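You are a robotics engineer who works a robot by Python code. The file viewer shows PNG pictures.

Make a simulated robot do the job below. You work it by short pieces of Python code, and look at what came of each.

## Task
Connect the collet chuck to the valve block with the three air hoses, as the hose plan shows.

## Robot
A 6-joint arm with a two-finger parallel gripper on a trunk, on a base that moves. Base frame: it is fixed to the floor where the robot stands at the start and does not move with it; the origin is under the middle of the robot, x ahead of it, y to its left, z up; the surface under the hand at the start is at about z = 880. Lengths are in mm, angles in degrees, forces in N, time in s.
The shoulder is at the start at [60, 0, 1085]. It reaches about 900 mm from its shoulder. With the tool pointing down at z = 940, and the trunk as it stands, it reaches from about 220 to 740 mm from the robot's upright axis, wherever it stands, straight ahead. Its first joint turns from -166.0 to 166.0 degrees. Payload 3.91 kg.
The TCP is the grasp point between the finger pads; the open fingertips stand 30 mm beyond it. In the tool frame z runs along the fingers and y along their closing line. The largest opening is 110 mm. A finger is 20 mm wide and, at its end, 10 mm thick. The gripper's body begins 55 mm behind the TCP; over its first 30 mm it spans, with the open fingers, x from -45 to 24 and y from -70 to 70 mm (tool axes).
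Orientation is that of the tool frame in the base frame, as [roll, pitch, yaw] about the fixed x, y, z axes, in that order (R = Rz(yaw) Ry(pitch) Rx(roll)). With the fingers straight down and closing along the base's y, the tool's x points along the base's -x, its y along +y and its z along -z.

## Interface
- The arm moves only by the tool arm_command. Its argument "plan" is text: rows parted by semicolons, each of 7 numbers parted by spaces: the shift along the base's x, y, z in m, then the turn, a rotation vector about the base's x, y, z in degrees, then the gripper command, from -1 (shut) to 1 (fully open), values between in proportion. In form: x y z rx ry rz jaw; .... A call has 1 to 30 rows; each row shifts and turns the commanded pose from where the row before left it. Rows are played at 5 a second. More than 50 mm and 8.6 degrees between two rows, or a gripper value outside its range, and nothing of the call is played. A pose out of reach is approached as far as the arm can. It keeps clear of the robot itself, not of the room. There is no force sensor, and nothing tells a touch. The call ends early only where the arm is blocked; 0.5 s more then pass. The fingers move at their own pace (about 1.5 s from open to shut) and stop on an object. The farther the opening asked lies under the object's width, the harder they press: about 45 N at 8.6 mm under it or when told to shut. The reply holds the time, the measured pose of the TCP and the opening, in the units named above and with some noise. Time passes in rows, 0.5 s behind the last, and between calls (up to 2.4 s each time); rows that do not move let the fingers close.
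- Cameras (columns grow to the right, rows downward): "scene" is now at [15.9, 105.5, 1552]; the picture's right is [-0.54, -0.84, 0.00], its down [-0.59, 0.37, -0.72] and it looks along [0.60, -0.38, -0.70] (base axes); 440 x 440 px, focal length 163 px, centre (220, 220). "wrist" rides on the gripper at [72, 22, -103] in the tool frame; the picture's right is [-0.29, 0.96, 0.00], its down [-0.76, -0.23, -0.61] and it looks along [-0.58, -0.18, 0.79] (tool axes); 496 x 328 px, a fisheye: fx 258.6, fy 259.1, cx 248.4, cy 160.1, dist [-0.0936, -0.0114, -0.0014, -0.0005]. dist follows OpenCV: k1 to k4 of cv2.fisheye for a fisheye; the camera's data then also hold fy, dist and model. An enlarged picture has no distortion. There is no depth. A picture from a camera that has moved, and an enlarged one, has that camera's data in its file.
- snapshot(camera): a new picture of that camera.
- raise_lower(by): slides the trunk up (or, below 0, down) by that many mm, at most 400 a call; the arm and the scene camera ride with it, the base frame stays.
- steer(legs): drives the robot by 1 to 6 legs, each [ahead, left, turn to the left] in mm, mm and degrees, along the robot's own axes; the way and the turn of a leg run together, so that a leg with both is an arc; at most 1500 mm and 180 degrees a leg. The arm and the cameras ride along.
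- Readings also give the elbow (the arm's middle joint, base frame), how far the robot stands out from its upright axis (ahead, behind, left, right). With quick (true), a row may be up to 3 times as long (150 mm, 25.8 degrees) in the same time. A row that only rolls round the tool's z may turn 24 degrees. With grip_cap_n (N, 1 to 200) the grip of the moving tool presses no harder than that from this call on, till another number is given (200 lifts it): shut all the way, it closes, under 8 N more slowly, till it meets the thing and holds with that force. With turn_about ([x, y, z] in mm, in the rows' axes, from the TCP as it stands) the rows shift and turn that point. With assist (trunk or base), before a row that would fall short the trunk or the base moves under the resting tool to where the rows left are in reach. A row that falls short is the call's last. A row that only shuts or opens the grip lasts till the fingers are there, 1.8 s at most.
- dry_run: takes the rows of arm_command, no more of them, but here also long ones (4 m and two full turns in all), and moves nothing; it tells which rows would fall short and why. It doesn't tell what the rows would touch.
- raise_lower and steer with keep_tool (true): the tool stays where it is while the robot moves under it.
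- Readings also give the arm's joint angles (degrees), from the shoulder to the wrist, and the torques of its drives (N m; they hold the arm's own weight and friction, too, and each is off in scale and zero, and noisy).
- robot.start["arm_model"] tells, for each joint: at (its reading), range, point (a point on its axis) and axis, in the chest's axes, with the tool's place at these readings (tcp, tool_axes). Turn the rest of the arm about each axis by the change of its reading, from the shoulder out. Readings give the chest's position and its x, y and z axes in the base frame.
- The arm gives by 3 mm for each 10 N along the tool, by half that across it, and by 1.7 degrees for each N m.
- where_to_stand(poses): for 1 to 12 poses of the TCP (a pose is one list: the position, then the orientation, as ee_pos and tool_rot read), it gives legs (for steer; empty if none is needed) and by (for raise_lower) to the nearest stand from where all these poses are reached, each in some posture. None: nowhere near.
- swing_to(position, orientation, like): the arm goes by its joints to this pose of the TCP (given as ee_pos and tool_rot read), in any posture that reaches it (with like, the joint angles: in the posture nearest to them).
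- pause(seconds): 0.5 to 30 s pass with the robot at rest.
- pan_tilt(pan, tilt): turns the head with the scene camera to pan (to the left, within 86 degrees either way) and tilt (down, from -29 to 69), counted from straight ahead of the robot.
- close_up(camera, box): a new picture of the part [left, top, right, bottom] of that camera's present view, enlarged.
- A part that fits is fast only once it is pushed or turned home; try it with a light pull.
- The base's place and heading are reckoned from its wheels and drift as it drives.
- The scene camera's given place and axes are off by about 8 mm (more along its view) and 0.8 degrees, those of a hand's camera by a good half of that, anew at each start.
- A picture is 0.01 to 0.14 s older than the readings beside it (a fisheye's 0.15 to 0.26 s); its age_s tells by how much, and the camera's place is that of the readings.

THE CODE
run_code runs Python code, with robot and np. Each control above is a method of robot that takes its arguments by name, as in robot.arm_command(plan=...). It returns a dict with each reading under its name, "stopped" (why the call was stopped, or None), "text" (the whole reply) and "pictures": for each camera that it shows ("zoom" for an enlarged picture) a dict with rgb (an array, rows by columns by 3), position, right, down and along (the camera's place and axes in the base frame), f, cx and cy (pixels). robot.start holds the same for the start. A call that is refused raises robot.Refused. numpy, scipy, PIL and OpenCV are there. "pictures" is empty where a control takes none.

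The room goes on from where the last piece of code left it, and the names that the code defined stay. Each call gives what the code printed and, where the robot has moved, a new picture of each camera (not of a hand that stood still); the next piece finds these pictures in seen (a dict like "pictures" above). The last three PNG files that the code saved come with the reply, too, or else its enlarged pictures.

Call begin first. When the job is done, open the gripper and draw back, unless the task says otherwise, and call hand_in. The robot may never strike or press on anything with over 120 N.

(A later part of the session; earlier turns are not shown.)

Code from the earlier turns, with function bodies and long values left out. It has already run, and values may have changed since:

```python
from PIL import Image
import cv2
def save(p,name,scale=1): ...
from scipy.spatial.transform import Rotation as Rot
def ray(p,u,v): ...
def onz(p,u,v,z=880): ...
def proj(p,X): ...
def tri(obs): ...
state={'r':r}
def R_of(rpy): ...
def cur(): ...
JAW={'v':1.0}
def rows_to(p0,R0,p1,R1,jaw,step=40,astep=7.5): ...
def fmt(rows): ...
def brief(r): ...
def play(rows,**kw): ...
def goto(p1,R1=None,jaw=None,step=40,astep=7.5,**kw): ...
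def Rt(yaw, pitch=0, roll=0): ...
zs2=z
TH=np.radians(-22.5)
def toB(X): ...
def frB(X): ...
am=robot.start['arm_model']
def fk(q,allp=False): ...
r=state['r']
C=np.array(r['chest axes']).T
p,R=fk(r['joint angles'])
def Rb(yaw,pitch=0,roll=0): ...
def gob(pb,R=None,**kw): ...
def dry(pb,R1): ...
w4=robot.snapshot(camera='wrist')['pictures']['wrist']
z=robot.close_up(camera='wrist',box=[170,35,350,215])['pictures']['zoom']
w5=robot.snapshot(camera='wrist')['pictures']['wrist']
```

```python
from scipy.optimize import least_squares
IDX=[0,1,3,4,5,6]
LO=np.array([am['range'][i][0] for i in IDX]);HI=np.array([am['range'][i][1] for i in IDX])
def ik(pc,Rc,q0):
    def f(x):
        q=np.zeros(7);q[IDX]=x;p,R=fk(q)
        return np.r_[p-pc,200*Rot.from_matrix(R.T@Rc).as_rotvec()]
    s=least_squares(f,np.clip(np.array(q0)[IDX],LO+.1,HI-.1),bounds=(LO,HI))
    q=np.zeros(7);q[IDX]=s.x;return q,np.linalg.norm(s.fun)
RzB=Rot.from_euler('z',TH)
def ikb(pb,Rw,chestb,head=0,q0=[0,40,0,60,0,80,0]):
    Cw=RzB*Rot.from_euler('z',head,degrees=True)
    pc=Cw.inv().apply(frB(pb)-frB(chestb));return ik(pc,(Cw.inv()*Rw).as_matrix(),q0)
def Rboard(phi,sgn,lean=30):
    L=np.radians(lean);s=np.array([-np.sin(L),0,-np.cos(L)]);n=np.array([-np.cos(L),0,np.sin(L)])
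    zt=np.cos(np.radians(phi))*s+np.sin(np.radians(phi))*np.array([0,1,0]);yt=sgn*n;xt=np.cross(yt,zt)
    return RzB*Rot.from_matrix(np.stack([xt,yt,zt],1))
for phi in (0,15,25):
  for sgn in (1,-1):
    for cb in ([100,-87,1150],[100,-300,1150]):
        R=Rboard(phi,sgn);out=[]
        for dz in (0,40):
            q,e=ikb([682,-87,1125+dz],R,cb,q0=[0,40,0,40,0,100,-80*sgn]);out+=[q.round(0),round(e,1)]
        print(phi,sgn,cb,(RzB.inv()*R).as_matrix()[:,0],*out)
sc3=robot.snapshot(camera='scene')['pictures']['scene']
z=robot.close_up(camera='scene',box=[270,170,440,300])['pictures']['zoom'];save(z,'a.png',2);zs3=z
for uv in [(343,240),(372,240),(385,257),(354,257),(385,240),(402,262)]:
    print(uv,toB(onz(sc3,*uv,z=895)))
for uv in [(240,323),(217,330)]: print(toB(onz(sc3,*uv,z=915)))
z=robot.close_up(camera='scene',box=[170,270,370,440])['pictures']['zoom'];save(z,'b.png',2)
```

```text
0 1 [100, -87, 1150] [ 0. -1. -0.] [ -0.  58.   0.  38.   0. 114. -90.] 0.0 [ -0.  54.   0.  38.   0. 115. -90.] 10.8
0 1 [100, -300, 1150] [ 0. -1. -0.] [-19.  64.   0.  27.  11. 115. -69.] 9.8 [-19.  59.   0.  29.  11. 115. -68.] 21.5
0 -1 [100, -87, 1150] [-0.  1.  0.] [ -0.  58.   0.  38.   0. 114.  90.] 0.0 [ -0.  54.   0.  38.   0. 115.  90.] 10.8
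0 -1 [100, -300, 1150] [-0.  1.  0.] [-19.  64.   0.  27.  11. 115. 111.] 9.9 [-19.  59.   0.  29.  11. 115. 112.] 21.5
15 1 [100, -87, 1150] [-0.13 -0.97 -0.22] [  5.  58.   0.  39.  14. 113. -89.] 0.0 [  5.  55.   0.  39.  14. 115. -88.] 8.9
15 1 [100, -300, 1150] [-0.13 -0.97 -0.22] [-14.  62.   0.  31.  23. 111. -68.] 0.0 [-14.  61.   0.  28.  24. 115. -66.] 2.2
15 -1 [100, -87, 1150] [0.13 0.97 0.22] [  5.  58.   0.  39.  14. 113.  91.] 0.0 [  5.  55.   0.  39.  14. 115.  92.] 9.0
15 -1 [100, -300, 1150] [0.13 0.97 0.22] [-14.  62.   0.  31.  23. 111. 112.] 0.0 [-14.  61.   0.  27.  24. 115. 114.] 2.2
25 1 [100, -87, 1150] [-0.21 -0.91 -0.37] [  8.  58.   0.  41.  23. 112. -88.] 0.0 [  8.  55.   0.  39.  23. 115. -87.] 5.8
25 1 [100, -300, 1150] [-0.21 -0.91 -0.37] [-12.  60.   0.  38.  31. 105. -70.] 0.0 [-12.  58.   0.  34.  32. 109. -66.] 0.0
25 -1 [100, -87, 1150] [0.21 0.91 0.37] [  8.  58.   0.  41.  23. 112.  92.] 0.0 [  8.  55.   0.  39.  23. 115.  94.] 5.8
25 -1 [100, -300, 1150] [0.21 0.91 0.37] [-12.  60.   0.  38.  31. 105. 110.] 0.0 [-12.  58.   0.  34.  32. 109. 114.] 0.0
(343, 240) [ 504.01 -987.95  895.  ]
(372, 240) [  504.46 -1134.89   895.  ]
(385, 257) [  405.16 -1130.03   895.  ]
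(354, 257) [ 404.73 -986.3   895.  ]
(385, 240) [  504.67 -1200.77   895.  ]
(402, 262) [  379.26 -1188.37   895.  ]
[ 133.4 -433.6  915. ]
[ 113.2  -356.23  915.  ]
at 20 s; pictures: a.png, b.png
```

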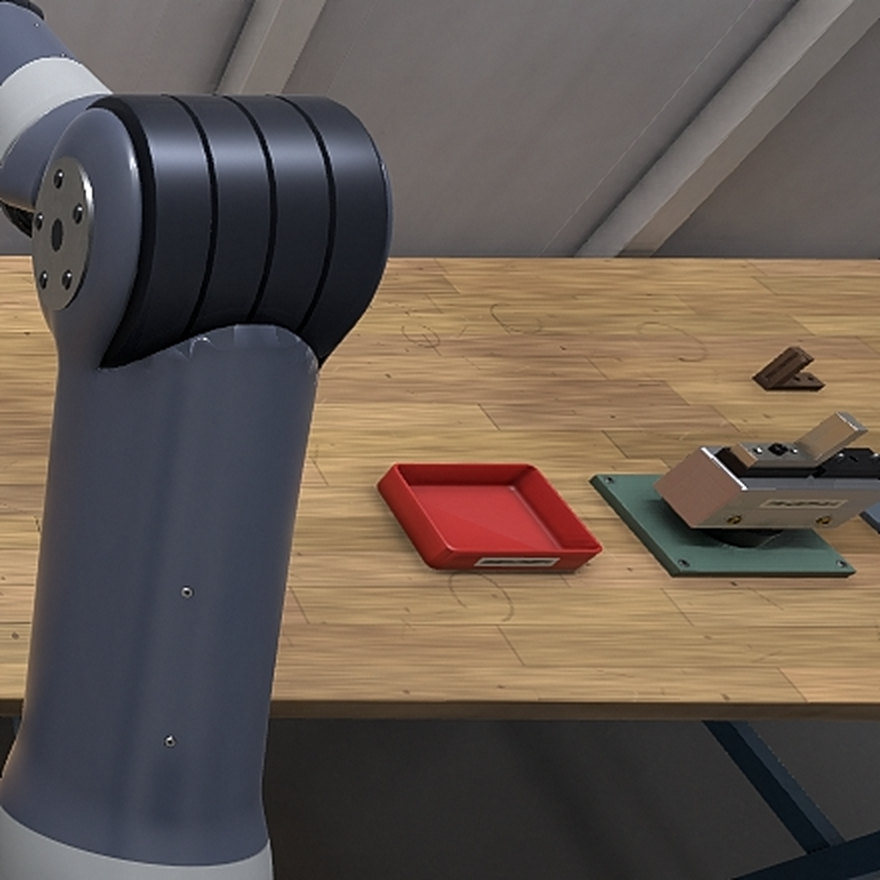

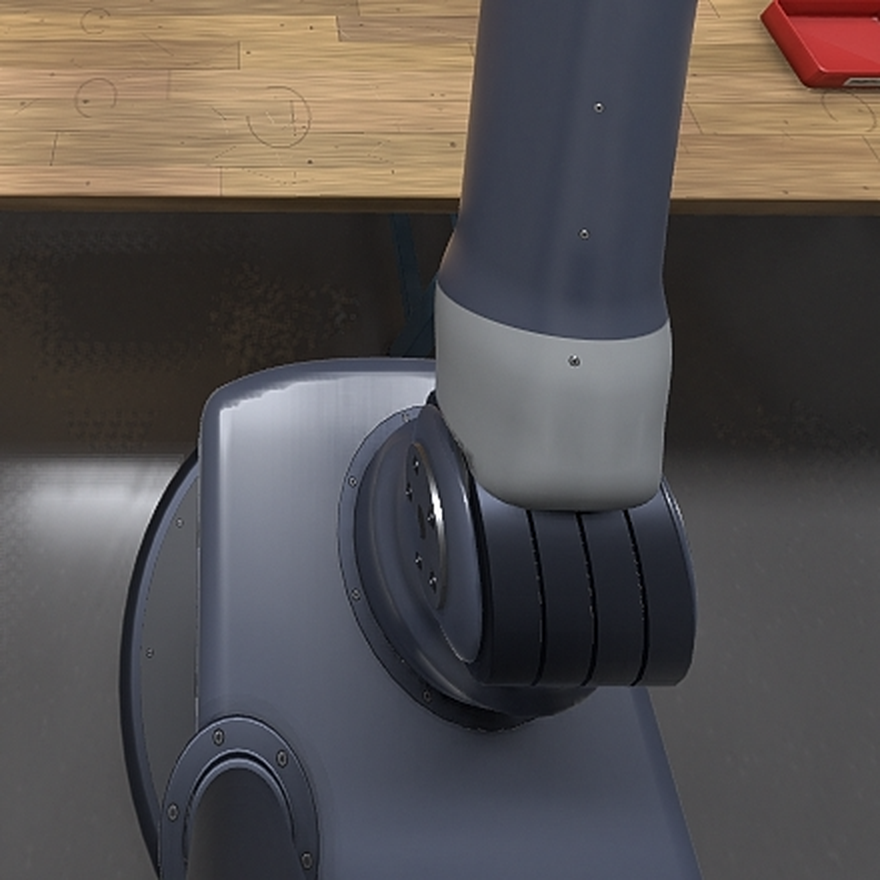

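```python
gob([470,-520,1230],Rb(20,10))
r=robot.raise_lower(by=62);state['r']=r;brief(r)
def base():
    r=state['r'];x,y,h=r['robot x, y, heading'];b=toB([x,y,0]);return np.array([b[0],b[1],h-np.degrees(TH)])
def drive(a,b,h=0,**kw):
    b0=base();d=np.array([a,b])-b0[:2];t=np.radians(b0[2]);dh=h-b0[2]
    t=t+np.radians(dh)/2
    leg=[float(np.cos(t)*d[0]+np.sin(t)*d[1]),float(-np.sin(t)*d[0]+np.cos(t)*d[1]),float(dh)]
    r=robot.steer(legs=[leg],**kw);state['r']=r;brief(r);print('   base',base(),'tcp',toB(r['ee_pos']))
    if r['stopped']:print(r['text'])
    return r
print(base())
drive(-40,-300,0)
sc4=robot.snapshot(camera='scene')['pictures']['scene']
z=robot.close_up(camera='scene',box=[60,240,340,400])['pictures']['zoom'];save(z,'a.png',2)
```

```text
t 22.1 pos [234.5, -659.3, 1230.7] rot [-179.6, 10.0, 178.0] gap 110.1 stopped None q [1.8, 17.0, 0.0, 69.4, 3.3, 84.2, -22.0]
   bench [ 468.95 -519.37 1230.7 ]
t 23.4 pos [234.7, -658.1, 1293.1] rot [-179.7, 10.0, 178.0] gap 110.1 stopped None q [1.7, 17.0, 0.0, 69.2, 3.4, 84.4, -22.1]
[ -39.92 -518.76    0.5 ]
t 25.4 pos [317.4, -460.8, 1292.8] rot [-179.5, 10.0, 177.6] gap 110.1 stopped None q [1.7, 17.0, 0.0, 69.1, 3.4, 84.4, -22.0]
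   base [ -37.86 -301.87   -0.4 ] tcp [ 469.58 -304.26 1292.8 ]
at 25 s; pictures: scene, wrist, a.png
```

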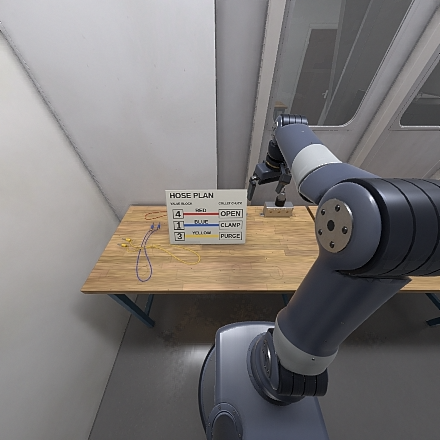

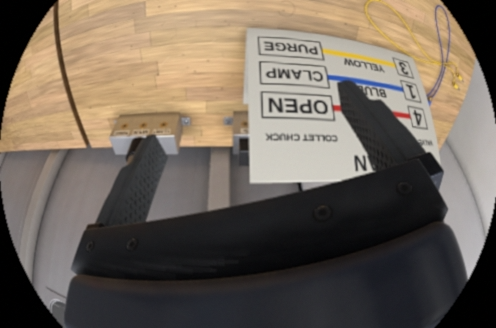

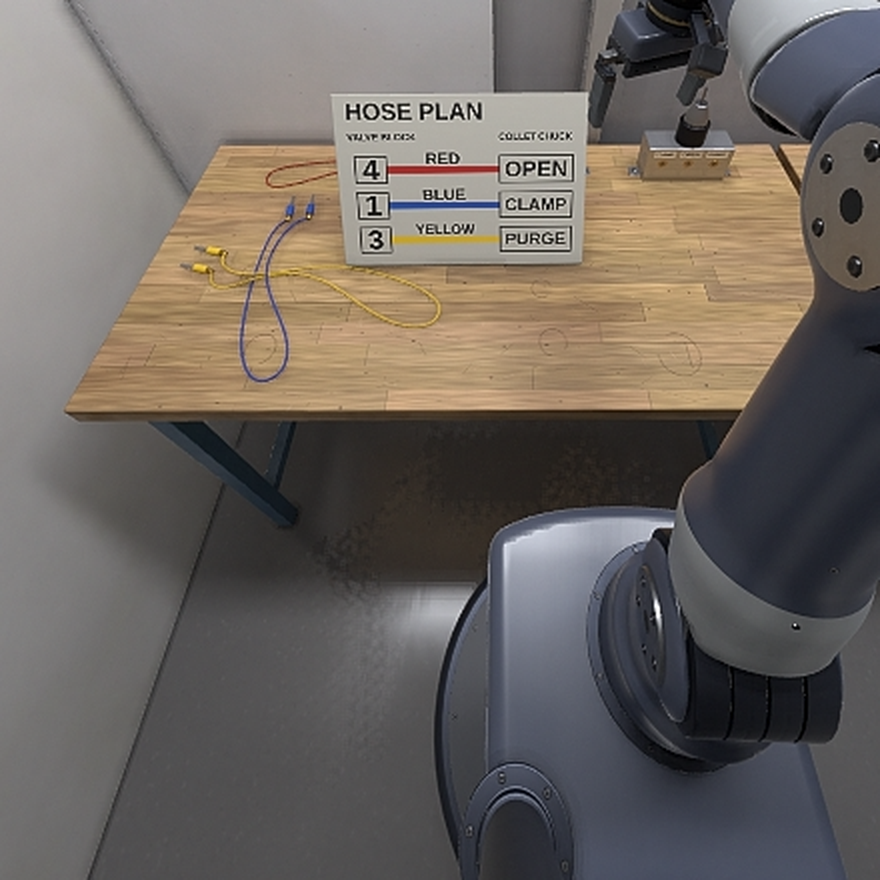

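```python
print(toB(onz(z,288/2,527/2,0)),toB(onz(z,180/2,422/2,840)),toB(onz(z,66/2,411/2)),toB(onz(z,700/2,411/2)),toB(onz(z,595/2,507/2,975)))
print('wall',toB(onz(z,90/2,878/2,0)),toB(onz(z,222/2,490/2,0)))
for phi in (20,25,30):
    for cb in ([65,-250,1147],[65,-300,1147],[65,-350,1147]):
        R=Rboard(phi,1);out=[]
        for d in ([0,0,0],[0,0,25],[-50,0,50],R.apply([0,0,-50])@RzB.as_matrix()):
            q,e=ikb(np.array([682,-87,1125])+d,R,cb,q0=[0,40,0,40,0,100,-80]);out+=[q[[1,3,5]].round(0),round(e,1)]
        print(phi,cb,*out)
drive(62,-300,0)
```

```text
[324.42 423.91   0.  ] [281.93 321.51 840.  ] [282.38 464.11 880.  ] [ 279.75 -428.07  880.  ] [ 140.01 -249.84  975.  ]
wall [-241.85  632.96    0.  ] [413.3  634.42   0.  ]
20 [65, -250, 1147] [ 67.  23. 115.] 0.9 [ 64.  24. 115.] 7.3 [ 54.  39. 112.] 0.0 [ 65.  20. 115.] 22.4
20 [65, -300, 1147] [ 69.  18. 115.] 1.7 [ 67.  19. 115.] 7.6 [ 56.  35. 112.] 0.0 [ 67.  15. 115.] 22.4
20 [65, -350, 1147] [ 73.  11. 115.] 4.8 [ 70.  12. 115.] 10.3 [ 59.  29. 112.] 0.0 [ 70.  10. 115.] 24.6
25 [65, -250, 1147] [ 66.  26. 112.] 0.0 [ 65.  23. 115.] 1.2 [ 53.  41. 110.] 0.0 [ 65.  20. 115.] 15.9
25 [65, -300, 1147] [ 68.  21. 112.] 0.0 [ 67.  18. 115.] 0.4 [ 55.  38. 108.] 0.0 [ 68.  15. 115.] 14.6
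25 [65, -350, 1147] [ 72.  14. 113.] 0.0 [ 71.  11. 115.] 2.1 [ 57.  33. 108.] 0.0 [ 71.   9. 115.] 15.7
30 [65, -250, 1147] [ 65.  29. 109.] 0.0 [ 64.  27. 112.] 0.0 [ 52.  44. 107.] 0.0 [ 66.  20. 115.] 9.0
30 [65, -300, 1147] [ 66.  26. 108.] 0.0 [ 66.  23. 111.] 0.0 [ 53.  42. 105.] 0.0 [ 69.  15. 115.] 6.5
30 [65, -350, 1147] [ 69.  20. 108.] 0.0 [ 69.  17. 111.] 0.0 [ 56.  38. 104.] 0.0 [ 72.   8. 115.] 6.5
t 26.9 pos [412.6, -494.6, 1292.8] rot [-179.6, 9.9, 178.1] gap 110.1 stopped None q [1.7, 17.1, 0.0, 69.1, 3.4, 84.4, -22.1]
   base [  58.64 -297.83    0.4 ] tcp [ 570.47 -299.06 1292.8 ]
at 27 s; pictures: scene, wrist
```

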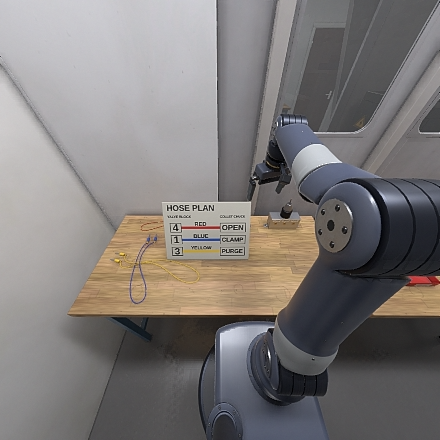

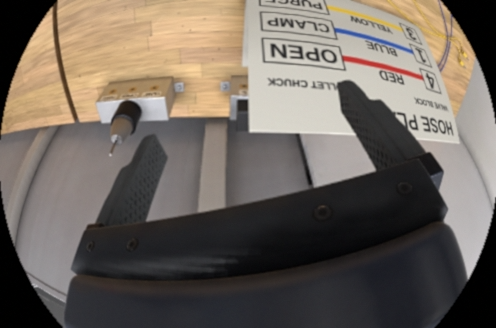

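```python
def snap(cam='wrist'):
    return robot.snapshot(camera=cam)['pictures'][cam]
def zoom(box,cam='wrist',name=None,scale=2):
    z=robot.close_up(camera=cam,box=[float(x) for x in box])['pictures']['zoom']
    if name: save(z,name,scale)
    return z
def zoomat(Xb,half=40,cam='wrist',name=None,scale=2,p=None):
    if p is None:p=snap(cam)
    u,v=proj(p,frB(Xb))[0];H,W=p['rgb'].shape[:2]
    u=np.clip(u,half,W-half);v=np.clip(v,half,H-half)
    return zoom([round(u-half),round(v-half),round(u+half),round(v+half)],cam,name,scale)
w6=snap();save(w6,'a.png',2)
sc5=snap('scene');zs5=zoom([150,180,260,290],'scene','c.png')
gob([690,-250,1230],Rb(75,0))
w7=snap();save(w7,'b.png',2)
```

```text
t 28.9 pos [542.8, -494.9, 1228.9] rot [179.9, -0.1, -127.2] gap 110.1 stopped None q [-4.7, 44.4, 0.0, 39.2, 0.0, 96.5, -70.3]
   bench [ 690.87 -249.51 1228.9 ]
at 29 s; pictures: scene, wrist, a.png, c.png, b.png
```

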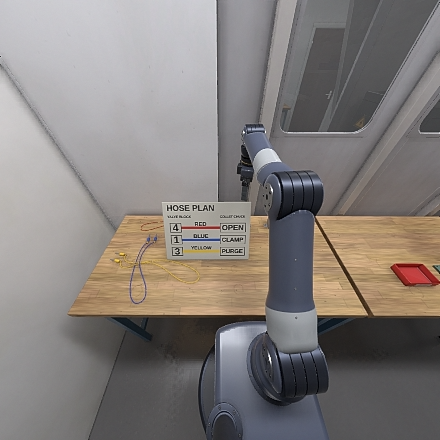

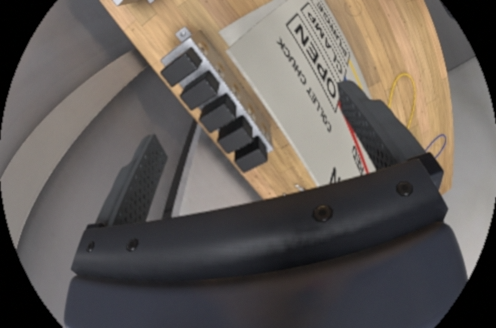

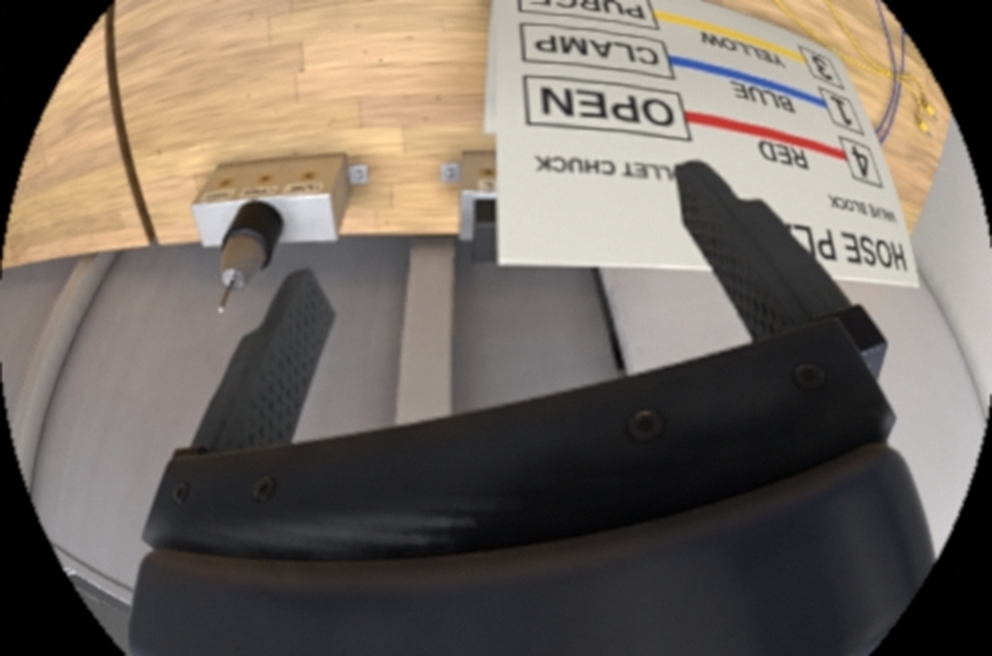

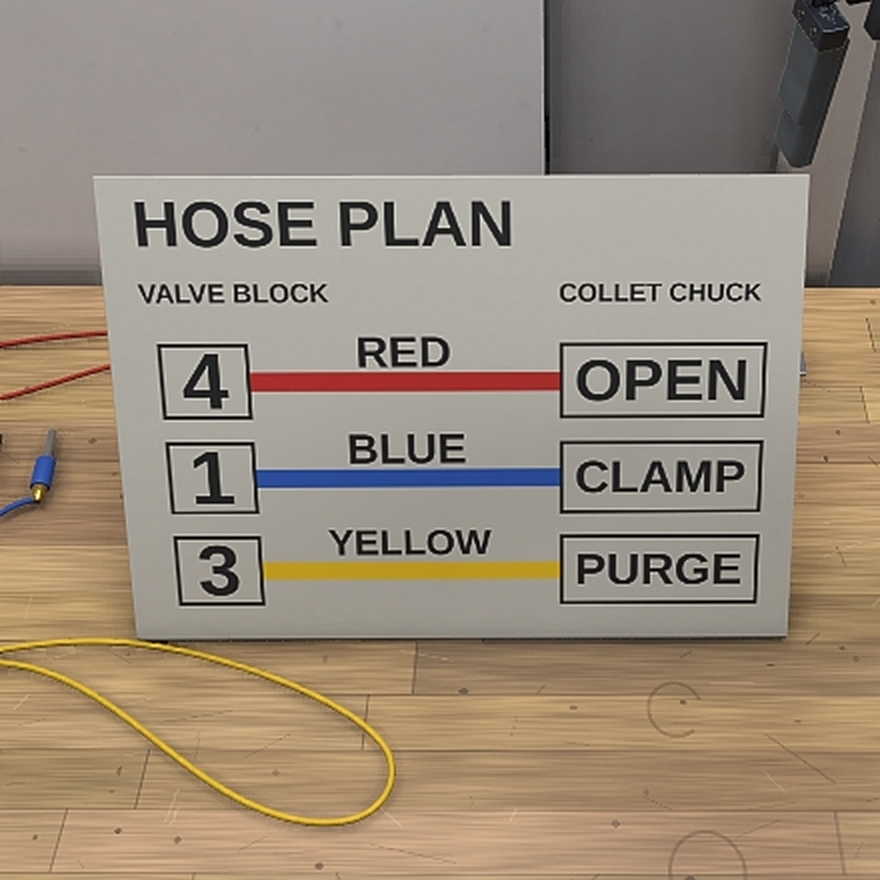

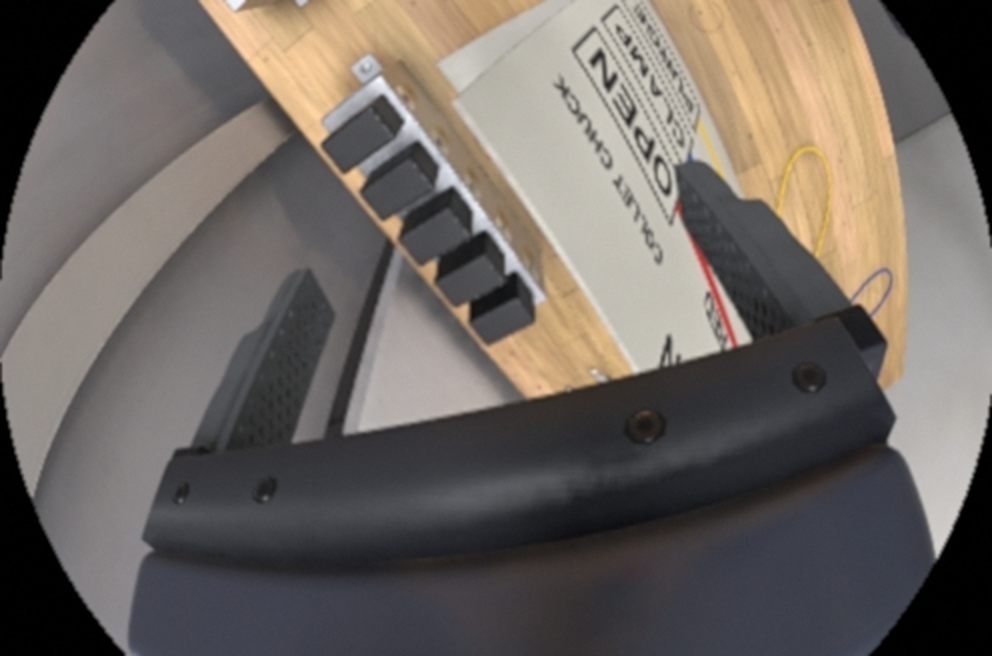

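```python
def trib(obs):
    X,res=tri(obs);return toB(X),res
print('TR',trib([(w6,498/2,263/2),(w7,455/2,101/2)]),trib([(w6,498/2,263/2),(w7,455/2,101/2),(zs5,809/2,176/2)]))
print('TL',trib([(w6,919/2,287/2),(zs5,94/2,177/2)]))
print('foot RR',trib([(w6,485/2,132/2),(w7,438/2,62/2)]))
print('screw',trib([(w6,451/2,172/2),(w7,366/2,68/2)]))
print('BR',toB(onz(zs5,787/2,636/2,883)),'BL',toB(onz(zs5,135/2,638/2,883)))
print('edge',toB(onz(w7,636/2,370/2,1140)),toB(onz(w7,550/2,240/2,1140)))
```

```text
TR (array([ 685.81, -284.4 , 1142.12]), array([1.45, 1.45])) (array([ 685.77, -285.55, 1138.77]), array([3.7 , 0.54, 4.12]))
TL (array([ 667.25,  118.2 , 1152.23]), array([3.52, 3.52]))
foot RR (array([ 727.43, -284.4 ,  873.13]), array([2.3, 2.3]))
screw (array([ 787.11, -319.67,  862.45]), array([1.55, 1.55]))
BR [ 535.68 -289.46  883.  ] BL [532.48 124.58 883.  ]
edge [ 681.69 -122.79 1140.  ] [ 685.3  -213.52 1140.  ]
at 29 s; pictures: none, as the robot has not moved
```

```python
w0=robot.start['pictures']['wrist']
R0=R_of(robot.start['tool_rot'])
Rtc=R0.inv().as_matrix()@np.stack([w0['right'],w0['down'],w0['along']],1)
ptc=R0.inv().apply(w0['position']-np.array(robot.start['ee_pos']))
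print(Rtc.round(4).tolist(),ptc)
chuck0=np.array([toB(ray(zs2,u/2,v/2)) for u,v in [(533,437),(627,437),(722,438)]])
o=toB(zs2['position']);chuck0=np.array([o+d*(750-o[0])/d[0] for d in chuck0]);print(chuck0)
def viewpose(Xb,R,u,v,dist):
    d=np.array([(u-248)/258,(v-160)/258,0]);th=np.linalg.norm(d)+1e-9;d=np.r_[d[:2]/th*np.sin(th),np.cos(th)]
    return toB(frB(Xb)-R.apply(ptc+Rtc@d*dist))
def handpts(pb,R):
    P=np.array([[x,y,30] for x in(-10,10) for y in (-66,66)]+[[x,y,-55] for x in(-45,24) for y in (-70,70)]+[[100,50,-90],[100,-10,-90]])
    return np.array([toB(frB(pb)+R.apply(p)) for p in P])
views=[(0,25,0,248,100,260),(-25,25,0,248,60,240),(-30,10,15,250,130,260),(0,5,0,250,150,270),(25,15,-10,240,110,250),(35,35,0,250,60,240),(15,45,20,260,80,250),(-10,45,-20,240,70,240),(0,35,0,160,60,250),(10,35,0,330,40,260),(10,20,35,250,110,280),(-10,20,-35,250,110,270)]
cb=toB(state['r']['chest position'])
VP=[]
for yw,pt,rl,u,v,d in views:
    R=Rb(yw,pt,rl);pb=viewpose(chuck0[1],R,u,v,d);H=handpts(pb,R)
    q,e=ikb(pb,R,cb);VP.append((pb,R))
    print(pb.round(0),'amax',H[:,0].max().round(),'bmax',H[:,1].max().round(),'zmin',H[:,2].min().round(),q.round(0),round(e,1))
```

```text
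[[-0.2899, -0.7595, -0.5823], [0.9571, -0.2285, -0.1783], [0.0023, -0.609, 0.7932]] [  73.08   21.78 -102.63]
[[ 750.   -475.79  920.78]
 [ 750.   -527.28  920.92]
 [ 750.   -579.4   920.35]]
[ 667. -518. 1031.] amax 689.0 bmax -448.0 zmin 999.0 [ 25.  46.   0.  76.  18.  36. -38.] 0.0
[ 710. -512. 1043.] amax 757.0 bmax -412.0 zmin 1012.0 [19. 49.  0. 68. -4. 38.  9.] 0.0
[ 677. -504. 1030.] amax 731.0 bmax -424.0 zmin 983.0 [25. 51.  0. 66. 17. 54. -5.] 0.0
[ 663. -505. 1032.] amax 703.0 bmax -435.0 zmin 1001.0 [ 21.  51.   0.  62.   2.  62. -22.] 0.0
[ 679. -517. 1025.] amax 728.0 bmax -432.0 zmin 983.0 [ 23.  49.   0.  69.   6.  44. -50.] 0.0
[ 700. -568. 1033.] amax 759.0 bmax -499.0 zmin 1003.0 [ 35.  58.   0.  56.  39.  59. -88.] 0.0
[ 673. -602.  999.] amax 728.0 bmax -530.0 zmin 956.0 [ 43.  65.   0.  54.  54.  68. -91.] 0.0
[ 682. -465. 1008.] amax 733.0 bmax -368.0 zmin 965.0 [   9.   47.    0.   92. -100.   21.  101.] 0.0
[ 711. -453. 1047.] amax 736.0 bmax -383.0 zmin 1017.0 [ 18.  44.   0.  79.  25.  25. -38.] 0.0
[ 692. -623. 1042.] amax 729.0 bmax -553.0 zmin 1012.0 [ 37.  55.   0.  61.  36.  45. -69.] 0.0
[ 676. -616. 1026.] amax 732.0 bmax -545.0 zmin 964.0 [ 40.  78.   0.  18.  36. 101. -55.] 0.0
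[ 690. -426. 1007.] amax 746.0 bmax -316.0 zmin 945.0 [  0.  54.   0.  72. -49.  54.  46.] 0.0
at 29 s; pictures: none, as the robot has not moved
```

```python
views=[(0,5,0,250,150,290),(-25,10,15,250,130,300),(-25,25,0,248,60,290),(-15,20,-12,240,90,290),(0,25,0,248,100,260),(0,33,0,170,60,280),(25,15,-10,240,110,280),(35,35,0,250,60,290),(15,45,20,260,80,270),(10,35,0,330,40,290),(10,20,30,250,110,310),(0,30,0,250,40,230)]
VP=[]
for yw,pt,rl,u,v,d in views:
    R=Rb(yw,pt,rl);pb=viewpose(chuck0[1],R,u,v,d);H=handpts(pb,R)
    q,e=ikb(pb,R,cb);VP.append((pb,R))
    print(pb.round(0),'amax',H[:,0].max().round(),'bmax',H[:,1].max().round(),'zmin',H[:,2].min().round(),q.round(0),round(e,1))
gob([620,-480,1200],Rb(20,5))
gob(VP[0][0],VP[0][1])
def reading():
    r=robot.pause(seconds=0.5);state['r']=r;return r
def shot(Xb,half=70):
    r=robot.snapshot(camera='wrist');p=r['pictures']['wrist']
    z=zoomat(Xb,half,p=p);return p,z
reading()
p,z=shot(chuck0[1]);save(z,'a.png',2);print(proj(z,[frB(x) for x in chuck0])*2,z['f'])
print(robot.snapshot(camera='wrist').keys())
```

```text
[ 651. -502. 1047.] amax 691.0 bmax -432.0 zmin 1016.0 [ 22.  48.   0.  65.   2.  62. -22.] 0.0
[ 651. -503. 1061.] amax 702.0 bmax -431.0 zmin 1014.0 [ 26.  45.   0.  69.  18.  57. -12.] 0.0
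[ 683. -495. 1081.] amax 730.0 bmax -395.0 zmin 1050.0 [18. 41.  0. 74. -5. 40. 10.] 0.0
[ 686. -455. 1060.] amax 734.0 bmax -359.0 zmin 1017.0 [ 11.  44.   0.  73. -19.  46.  18.] 0.0
[ 667. -518. 1031.] amax 689.0 bmax -448.0 zmin 999.0 [ 25.  46.   0.  76.  18.  36. -38.] 0.0
[ 692. -451. 1070.] amax 716.0 bmax -381.0 zmin 1039.0 [ 18.  40.   0.  81.  21.  28. -34.] 0.0
[ 658. -517. 1047.] amax 707.0 bmax -432.0 zmin 1004.0 [ 24.  45.   0.  73.   6.  45. -51.] 0.0
[ 667. -587. 1066.] amax 726.0 bmax -518.0 zmin 1035.0 [ 38.  53.   0.  59.  38.  62. -90.] 0.0
[ 658. -612. 1007.] amax 712.0 bmax -539.0 zmin 964.0 [ 45.  64.   0.  55.  53.  69. -92.] 0.0
[ 672. -633. 1061.] amax 708.0 bmax -564.0 zmin 1031.0 [ 39.  52.   0.  63.  36.  47. -70.] 0.0
[ 654. -619. 1051.] amax 707.0 bmax -546.0 zmin 992.0 [ 41.  68.   0.  32.  33.  93. -59.] 0.0
[ 715. -538. 1043.] amax 739.0 bmax -468.0 zmin 1012.0 [ 26.  50.   0.  67.  21.  37. -40.] 0.0
t 30.9 pos [388.6, -679.9, 1202.6] rot [-179.8, 5.4, 176.9] gap 110.1 stopped None q [21.4, 34.5, 0.0, 59.9, 3.3, 81.3, -40.9]
   bench [ 619.21 -479.43 1202.6 ]
t 32.9 pos [406.7, -714.4, 1046.8] rot [179.8, 4.6, 158.0] gap 110.1 stopped None q [22.1, 48.6, 0.0, 64.2, 2.2, 62.9, -23.3]
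   bench [ 649.13 -504.38 1046.8 ]
[[789.78 434.16]
 [489.72 507.16]
 [203.79 574.09]] 848.6
dict_keys(['stopped', 'text', 'taken', 'pictures'])
at 33 s; pictures: scene, wrist, a.png
```

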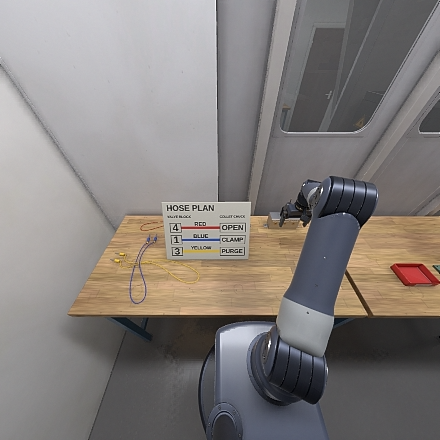

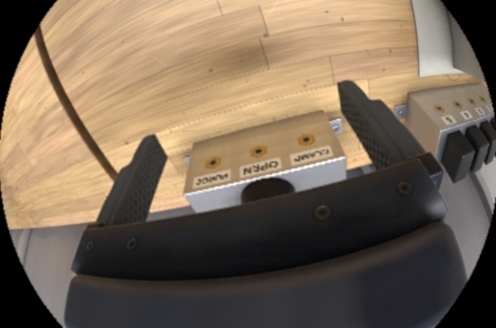

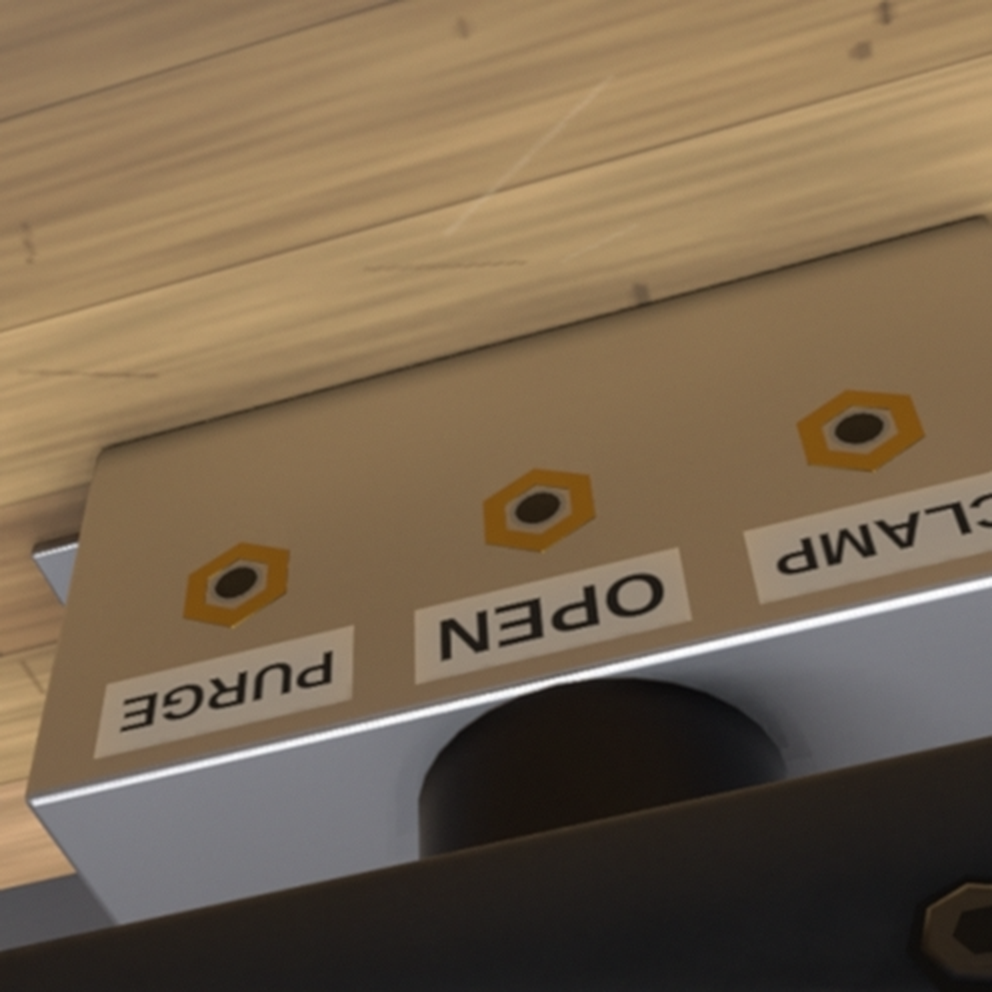

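```python
from scipy import ndimage as ndi
def find_ports(z):
    rgb=z['rgb'].astype(float);s=(rgb[...,0]-rgb[...,2])/(rgb[...,0]+1)
    m=(s>0.66)&(rgb[...,0]>70)&(rgb[...,1]>0.5*rgb[...,0])
    m=ndi.binary_closing(m,iterations=1)
    lab,n=ndi.label(m);out=[]
    g=rgb.mean(2)
    for i,sl in enumerate(ndi.find_objects(lab)):
        mm=lab==i+1
        if mm.sum()<80: continue
        f=ndi.binary_fill_holes(mm);h=f&~mm
        if h.sum()<0.12*f.sum(): continue
        lo=np.percentile(g[h],5);hi=np.percentile(g[h],85)
        if lo>0.65*hi: continue
        w=np.clip((hi*0.75+lo*0.25-g)/(0.5*(hi-lo)),0,1)*ndi.binary_erosion(h)
        yy,xx=np.mgrid[:g.shape[0],:g.shape[1]]
        out.append((float((w*xx).sum()/w.sum()),float((w*yy).sum()/w.sum()),float(w.sum())))
    return out
print(find_ports(z))
for i in range(5):
    p=snap();print(p['position'],p['along'].tolist(),p['age_s'])
for i in range(3):
    r=reading();print(r['ee_pos'],r['tool_rot'],r['joint angles'])
    p=snap();print(p['position'],p['along'].tolist(),p['age_s'])
```

```text
[(429.1447986885904, 213.85181406085343, 283.33175355450237), (268.3807571188005, 253.6209173334348, 256.36341463414635), (117.56485006132893, 290.93656684853863, 232.935960591133)]
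[ 341.1 -666.  1142.6] [0.5313, -0.4009, -0.7463] 0.186
[ 341.1 -666.  1142.6] [0.5313, -0.4009, -0.7463] 0.186
[ 341.1 -666.  1142.6] [0.5313, -0.4009, -0.7463] 0.186
[ 341.1 -666.  1142.6] [0.5313, -0.4009, -0.7463] 0.186
[ 341.1 -666.  1142.6] [0.5313, -0.4009, -0.7463] 0.186
[406.7, -714.4, 1046.8] [179.8, 4.6, 158.0] [22.1, 48.6, 0.0, 64.2, 2.2, 62.9, -23.3]
[ 341.1 -666.  1142.6] [0.5313, -0.4009, -0.7463] 0.195
[406.7, -714.4, 1046.8] [179.8, 4.6, 158.0] [22.1, 48.6, 0.0, 64.2, 2.2, 62.9, -23.3]
[ 341.1 -666.  1142.6] [0.5313, -0.4009, -0.7463] 0.205
[406.7, -714.4, 1046.8] [179.8, 4.6, 158.0] [22.1, 48.6, 0.0, 64.2, 2.2, 62.9, -23.3]
[ 341.1 -666.  1142.6] [0.5313, -0.4009, -0.7463] 0.182
at 35 s; pictures: scene, wrist
```

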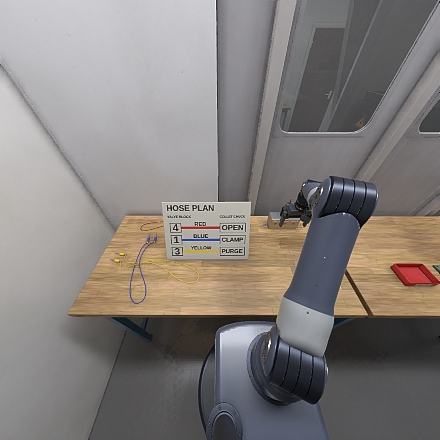

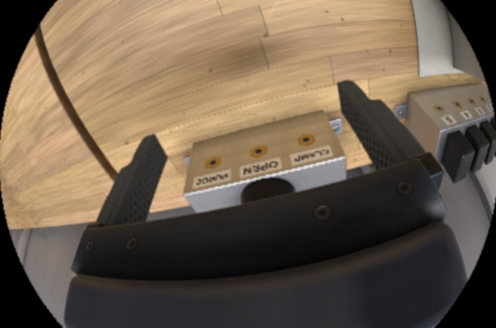

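```python
cal=[]
chuck1=chuck0+np.array([0,9,0])
for i,(pb,R) in enumerate(VP):
    if i>0: r=gob(pb,R)
    if r['stopped']:break
    r=reading()
    p,z=shot(chuck1[1],85)
    d=find_ports(z);cal.append((r,p,z,d));print(i,len(d))
W=np.zeros((3*331,4*331,3),np.uint8)
for i,(r_,p,z,d) in enumerate(cal):
    im=z['rgb'].copy()
    for u,v,_ in d: cv2.circle(im,(int(u),int(v)),18,(0,255,0),1)
    W[i//4*331:(i//4+1)*331,i%4*331:(i%4+1)*331]=cv2.resize(im,(331,331),interpolation=cv2.INTER_AREA)
Image.fromarray(W).save('a.png')
```

```text
0 3
t 36.8 pos [411.6, -714.0, 1061.4] rot [165.0, 9.9, 132.4] gap 110.1 stopped None q [26.5, 45.6, 0.0, 68.7, 18.1, 57.4, -11.0]
   bench [ 653.5  -502.14 1061.4 ]
1 3
t 38.4 pos [441.0, -716.5, 1081.1] rot [179.9, 25.2, 132.3] gap 110.1 stopped None q [18.3, 41.1, 0.0, 74.8, -4.6, 39.1, 10.2]
   bench [ 681.62 -493.2  1081.1 ]
2 3
t 39.8 pos [459.6, -682.5, 1060.4] rot [-168.0, 20.0, 142.8] gap 110.1 stopped None q [11.0, 44.2, 0.0, 72.5, -19.0, 45.6, 17.5]
   bench [ 685.8  -454.67 1060.4 ]
3 3
t 41.6 pos [417.6, -735.0, 1030.3] rot [-179.9, 25.0, 157.3] gap 110.1 stopped None q [25.6, 45.7, 0.0, 76.4, 17.4, 36.3, -37.2]
   bench [ 667.08 -519.24 1030.3 ]
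4 3
t 43.1 pos [464.2, -681.5, 1069.9] rot [180.0, 33.0, 157.6] gap 110.1 stopped None q [18.7, 40.2, 0.0, 81.4, 21.3, 28.5, -34.6]
   bench [ 689.66 -451.98 1069.9 ]
5 3
t 44.8 pos [412.1, -730.7, 1047.5] rot [-170.0, 14.9, -177.4] gap 110.1 stopped None q [23.8, 44.9, 0.0, 72.7, 6.1, 45.1, -51.0]
   bench [ 660.36 -517.37 1047.5 ]
6 3
t 46.5 pos [392.3, -797.4, 1065.1] rot [-179.9, 35.0, -167.4] gap 110.1 stopped None q [38.4, 52.9, 0.0, 59.4, 38.3, 62.1, -89.9]
   bench [ 667.59 -586.57 1065.1 ]
7 3
t 48.1 pos [374.6, -816.6, 1008.1] rot [159.6, 45.4, 172.4] gap 110.1 stopped None q [44.8, 63.8, 0.0, 55.4, 53.5, 69.0, -92.2]
   bench [ 658.58 -611.09 1008.1 ]
8 3
t 49.9 pos [375.6, -842.4, 1059.9] rot [179.9, 34.9, 167.4] gap 110.1 stopped None q [39.6, 51.5, 0.0, 63.1, 36.4, 47.1, -70.4]
   bench [ 669.38 -634.54 1059.9 ]
9 3
t 51.9 pos [366.2, -822.1, 1050.7] rot [150.1, 19.8, 167.6] gap 110.1 stopped None q [41.5, 68.1, 0.0, 32.4, 32.8, 93.0, -58.9]
   bench [ 652.93 -619.38 1050.7 ]
10 3
t 53.8 pos [457.1, -770.4, 1045.3] rot [180.0, 29.9, 157.3] gap 110.1 stopped None q [25.9, 50.3, 0.0, 66.5, 20.8, 37.6, -39.1]
   bench [ 717.12 -536.83 1045.3 ]
11 3
at 54 s; pictures: scene, wrist, a.png
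```

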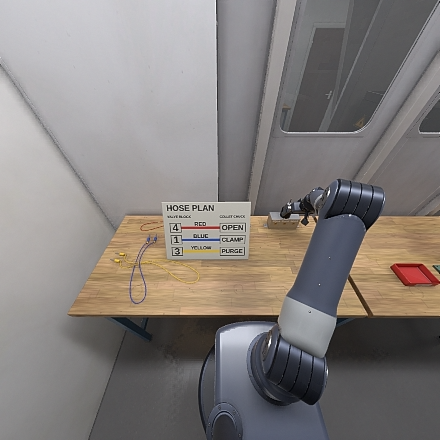

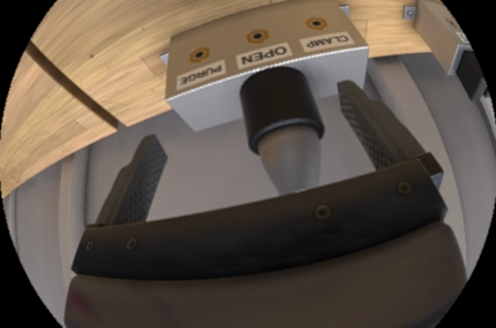

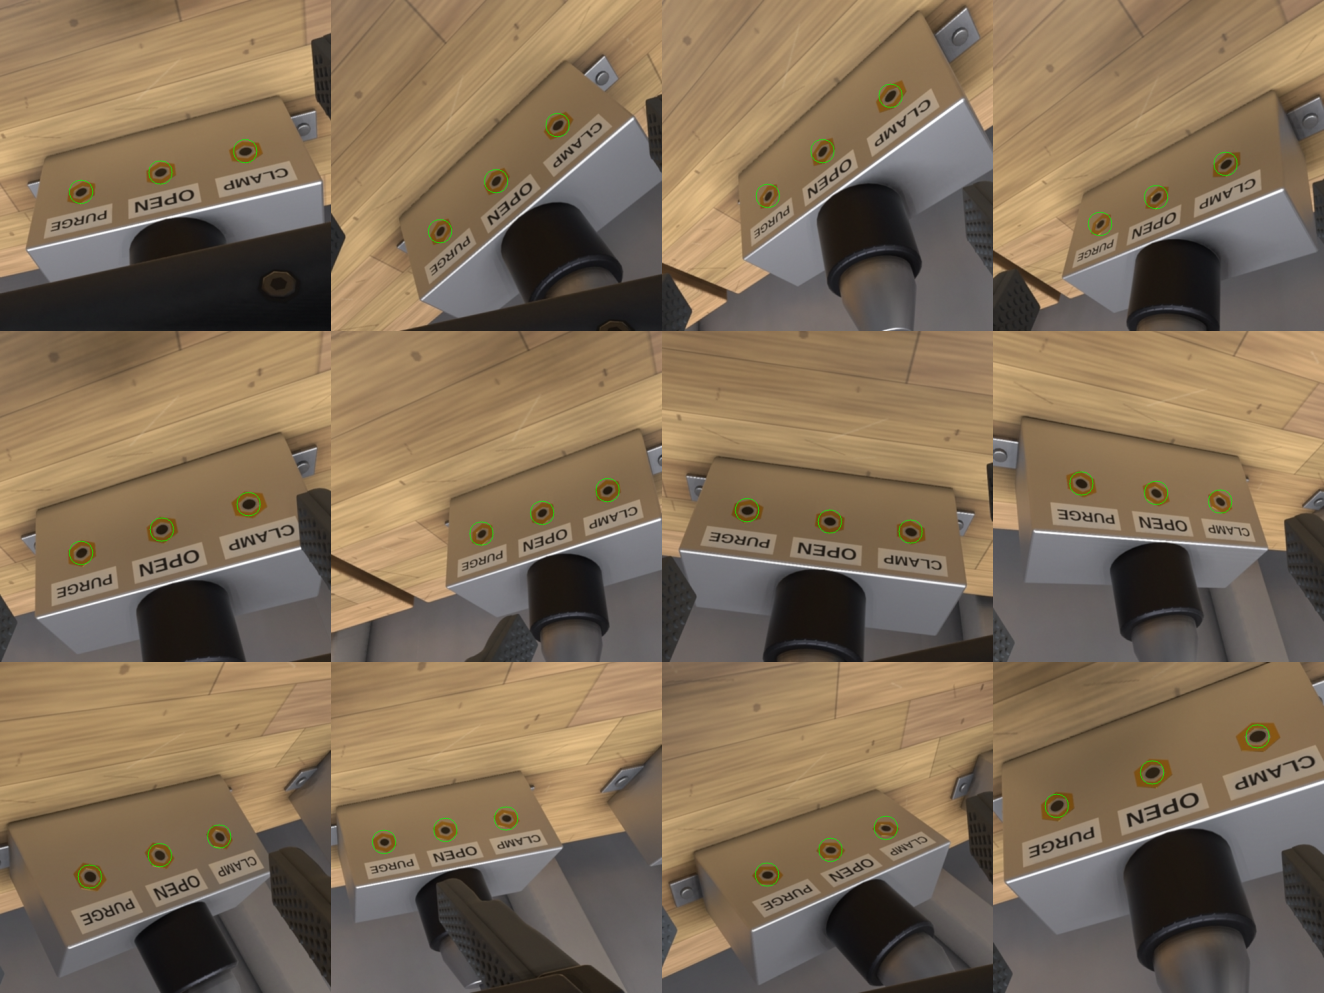

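```python
def camR(p): return np.stack([p['right'],p['down'],p['along']],1)
def corr(p,x):
    Rc=camR(p);q=dict(p);Rn=Rc@Rot.from_rotvec(np.radians(x[3:6])).as_matrix()
    q['position']=np.array(p['position'])+Rc@x[:3];q['right'],q['down'],q['along']=Rn.T
    return q
OB=[(z,np.array(sorted([(u,v) for u,v,_ in d],reverse=True))+0.5) for r_,p,z,d in cal]
def res(x):
    X=x[6:15].reshape(3,3);o=[]
    for z,uv in OB:
        c=corr(z,x);dist=np.linalg.norm(X-c['position'],axis=1)[:,None]
        o.append(((proj(c,X)-uv)/z['f']*dist).ravel())
    return np.r_[np.concatenate(o),x[:3]/4*0.4,x[3:6]/0.5*0.4]
s=least_squares(res,np.r_[np.zeros(6),np.array([frB(x) for x in chuck1]).ravel()])
print(s.x[:6]);print([toB(x) for x in s.x[6:].reshape(3,3)]);print(res(s.x)[:-6].reshape(12,6))
cov=np.linalg.inv(s.jac.T@s.jac)*np.mean(s.fun**2);print(np.sqrt(np.diag(cov)))
for r_,p,z,d in cal:
    Rr=R_of(r_['tool_rot']);C=np.array(r_['chest axes']).T;pf,Rf=fk(r_['joint angles'])
    print(Rr.inv().apply(p['position']-np.array(r_['ee_pos'])),Rot.from_matrix(Rtc.T@Rr.inv().as_matrix()@camR(p)).as_rotvec(degrees=True),toB(C@pf+r_['chest position']-r_['ee_pos']),toB(r_['chest position']))
```

```text
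[ 4.54  0.92  4.51 -0.13 -0.5   0.01]
[array([ 748.34, -463.56,  929.49]), array([ 748.  , -515.79,  930.02]), array([ 747.71, -568.02,  930.5 ])]
[[ 1.2   0.05  0.98 -0.19  0.75 -0.4 ]
 [-0.82  0.15 -0.79 -0.01 -0.86 -0.12]
 [ 0.68  0.45  0.57  0.46  0.49  0.54]
 [ 0.35  0.75  0.37  0.77  0.41  0.81]
 [-0.89 -0.83 -0.74 -0.83 -0.65 -0.84]
 [-0.24  0.13 -0.05  0.21  0.2   0.3 ]
 [-1.49  0.55 -1.4   0.36 -1.4   0.17]
 [ 0.43  0.17  0.53  0.36  0.68  0.54]
 [ 0.23 -0.06  0.31  0.05  0.4   0.1 ]
 [ 0.42 -0.57 -0.01 -0.47 -0.41 -0.42]
 [-0.74 -0.4  -0.55 -0.6  -0.45 -0.77]
 [ 0.66 -0.07  0.65 -0.11  0.68 -0.13]]
[1.07 1.03 0.5  0.19 0.19 0.13 0.42 0.4  0.63 0.4  0.4  0.56 0.42 0.42 0.55]
[  71.02   20.66 -101.75] [0.16 0.13 0.09] [ 0.53 -0.09 -0.39] [  61.25 -300.21 1145.8 ]
[  72.77   22.2  -103.14] [0.19 0.1  0.17] [-1.17 -0.55 -0.53] [  61.16 -300.25 1145.8 ]
[  72.81   21.85 -102.09] [0.13 0.15 0.21] [-0.37 -0.19 -0.51] [  61.12 -300.16 1145.8 ]
[  70.75   22.3  -102.98] [ 0.15 -0.05  0.26] [ 0.67 -0.85  0.35] [  61.26 -299.99 1145.8 ]
[  72.11   22.08 -104.18] [ 0.06 -0.02  0.08] [-1.52 -1.29 -0.38] [  61.16 -300.25 1145.8 ]
[  71.23   22.8  -101.95] [0.09 0.06 0.21] [ 0.34 -1.01  0.1 ] [  61.08 -300.07 1145.8 ]
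[  72.11   23.51 -102.64] [ 0.05  0.15 -0.01] [-1.09 -0.37 -0.3 ] [  61.16 -300.25 1145.8 ]
[  71.84   22.43 -103.59] [-0.05  0.02  0.17] [-0.19  0.02  0.24] [  61.09 -300.61 1145.8 ]
[  73.45   21.51 -103.59] [0.07 0.08 0.07] [-1.26 -0.61 -0.86] [  61.07 -300.83 1145.8 ]
[  70.67   22.19 -102.3 ] [ 0.15  0.26 -0.02] [-0.37  0.29 -0.46] [  61.09 -300.61 1145.8 ]
[  71.67   22.33 -103.11] [0.05 0.21 0.03] [-0.29  0.16  0.69] [  61.31 -300.62 1146.4 ]
[  71.68   21.5  -103.01] [0.12 0.1  0.14] [-0.68 -0.29  0.15] [  61.3  -300.08 1146.4 ]
at 54 s; pictures: none, as the robot has not moved
```

```python
ptc=np.mean([R_of(r_['tool_rot']).inv().apply(p['position']-np.array(r_['ee_pos'])) for r_,p,z,d in cal],0)
Rtc=Rot.from_matrix([R_of(r_['tool_rot']).inv().as_matrix()@camR(p) for r_,p,z,d in cal]).mean().as_matrix()
def toolposes(r_,p):
    a=(np.array(r_['ee_pos'],float),R_of(r_['tool_rot']))
    Rc=Rot.from_matrix(camR(p)@Rtc.T);b=(np.array(p['position'])-Rc.apply(ptc),Rc)
    C=Rot.from_matrix(np.array(r_['chest axes']).T);pf,Rf=fk(r_['joint angles']);c=(C.apply(pf)+r_['chest position'],C*Rot.from_matrix(Rf))
    return a,b,c
def fuse(r_,p,w=(1,1,1),wr=None):
    T=toolposes(r_,p);w=np.array(w,float)/sum(w)
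    return sum(wi*t[0] for wi,t in zip(w,T)),Rot.concatenate([t[1] for t in T]).mean(weights=w if wr is None else wr)
def setcam(p,tp,tR,x):
    q=dict(p);q['position']=tp+tR.apply(ptc+Rtc@x[:3]);Rn=tR.as_matrix()@Rtc@Rot.from_rotvec(np.radians(x[3:6])).as_matrix()
    q['right'],q['down'],q['along']=Rn.T;return q
for w,wr in [((1,0,0),None),((0,1,0),None),((0,0,1),None),((1,1,0),None),((1,0,1),None),((1,1,1),None),((1,1,3),None),((1,1,1),(0,1,0)),((1,1,1),(1,0,0)),((1,1,1),(0,0,1))]:
    TP=[fuse(r_,p,w,wr) for r_,p,z,d in cal]
    def res(x):
        X=x[6:15].reshape(3,3);o=[]
        for (z,uv),(tp,tR) in zip(OB,TP):
            c=setcam(z,tp,tR,x);dist=np.linalg.norm(X-c['position'],axis=1)[:,None]
            o.append(((proj(c,X)-uv)/z['f']*dist).ravel())
        return np.r_[np.concatenate(o),x[:3]/4*0.4,x[3:6]/0.5*0.4]
    s=least_squares(res,s.x)
    print(w,wr,s.x[:6],toB(s.x[9:12]),np.sqrt(np.mean(s.fun[:-6]**2)).round(3))
```

```text
(1, 0, 0) None [-1.55  1.78  6.   -0.06  0.4   0.5 ] [ 747.96 -517.6   930.85] 0.613
(0, 1, 0) None [ 4.54  0.93  4.5  -0.12 -0.51  0.01] [ 748.   -515.8   930.02] 0.602
(0, 0, 1) None [ 1.6   1.34  6.58  0.06 -0.24  0.45] [ 747.25 -517.42  930.2 ] 0.323
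(1, 1, 0) None [ 1.47  1.38  5.24 -0.09 -0.05  0.26] [ 747.97 -516.7   930.44] 0.519
(1, 0, 1) None [0.04 1.57 6.29 0.01 0.08 0.47] [ 747.6  -517.5   930.52] 0.318
(1, 1, 1) None [ 1.51  1.36  5.69 -0.04 -0.11  0.32] [ 747.73 -516.94  930.36] 0.346
(1, 1, 3) None [ 1.54  1.35  6.05  0.   -0.16  0.37] [ 747.54 -517.13  930.29] 0.262
(1, 1, 1) (0, 1, 0) [ 2.12  1.62  5.68 -0.04 -0.19  0.35] [ 747.86 -516.69  930.65] 0.364
(1, 1, 1) (1, 0, 0) [ 0.77  1.59  5.44 -0.02  0.01  0.35] [ 747.66 -517.17  930.41] 0.41
(1, 1, 1) (0, 0, 1) [ 1.63  0.87  5.94 -0.05 -0.16  0.27] [ 747.68 -516.97  930.02] 0.323
at 54 s; pictures: none, as the robot has not moved
```

```python
w=(1,1,3);TP=[fuse(r_,p,w) for r_,p,z,d in cal];s=least_squares(res,s.x);XC=s.x[:6].copy();chuckA=np.array([toB(x) for x in s.x[6:].reshape(3,3)])
print(XC,chuckA)
pcam=ptc+Rtc@XC[:3];Rcam=Rtc@Rot.from_rotvec(np.radians(XC[3:])).as_matrix();print(pcam)
class View:
    def __init__(s,pause=True):
        s.r=reading() if pause else state['r'];p=snap();s.tp,s.tR=fuse(s.r,p,(1,1,3));s.p=setcam(p,s.tp,s.tR,XC);s.tb=toB(s.tp)
    def zoom(s,box,name=None,scale=2):
        return setcam(zoom(box,'wrist',name,scale),s.tp,s.tR,XC)
    def at(s,Xb,half=40,name=None,scale=2):
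        return setcam(zoomat(Xb,half,'wrist',name,scale,p=s.p),s.tp,s.tR,XC)
c6,c7,c4,c5=[corr(p,XC) for p in (w6,w7,w4,w5)]
print('TR',trib([(c6,498/2,263/2),(c7,455/2,101/2)]))
print('foot RR',trib([(c6,485/2,132/2),(c7,438/2,62/2)]))
print('screw',trib([(c6,451/2,172/2),(c7,366/2,68/2)]))
print('edge',toB(onz(c7,636/2,370/2,1140)),toB(onz(c7,550/2,240/2,1140)),toB(onz(c6,919/2,287/2,1140)))
# bench height from the block's lower front edge, and a knot in the wood
z0=setcam(cal[0][2],*TP[0],XC)
def ona(p,u,v,a):
    d=toB(ray(p,u,v));o=toB(p['position']);return o+d*(a-o[0])/d[0]
k=496/331
print([ona(z0,u*k,v*k,748) for u,v in [(45,156),(282,96)]])
z8=setcam(cal[8][2],*TP[8],XC)
print([ona(z8,u*k,(v-662)*k,748) for u,v in [(10,824),(221,775)]])
print(trib([(setcam(cal[i][2],*TP[i],XC),(u-i%4*331)*k,(v-i//4*331)*k) for i,u,v in [(0,247,50),(3,1222,51),(4,254,388),(5,593,388),(6,928,386),(9,614,735),(10,903,756)]]))
```

```text
[ 1.54  1.35  6.05  0.   -0.16  0.37] [[ 747.78 -465.17  930.15]
 [ 747.54 -517.13  930.29]
 [ 747.31 -569.03  930.42]]
[ 66.86  22.22 -98.88]
TR (array([ 685.25, -282.3 , 1146.13]), array([0.01, 0.01]))
foot RR (array([ 725.42, -281.98,  884.86]), array([0.97, 0.97]))
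screw (array([ 782.65, -316.48,  875.06]), array([0.17, 0.17]))
edge [ 683.24 -121.86 1140.  ] [ 686.14 -210.82 1140.  ] [ 688.28  144.97 1140.  ]
[array([ 748.  , -601.46,  879.96]), array([ 748.  , -431.81,  883.32])]
[array([ 748.  , -600.04,  881.72]), array([ 748.  , -433.56,  881.56])]
(array([ 682.61, -454.73,  929.25]), array([ 2.37, 18.87,  4.71,  4.52, 33.24, 20.67, 12.1 ]))
at 54 s; pictures: none, as the robot has not moved
```

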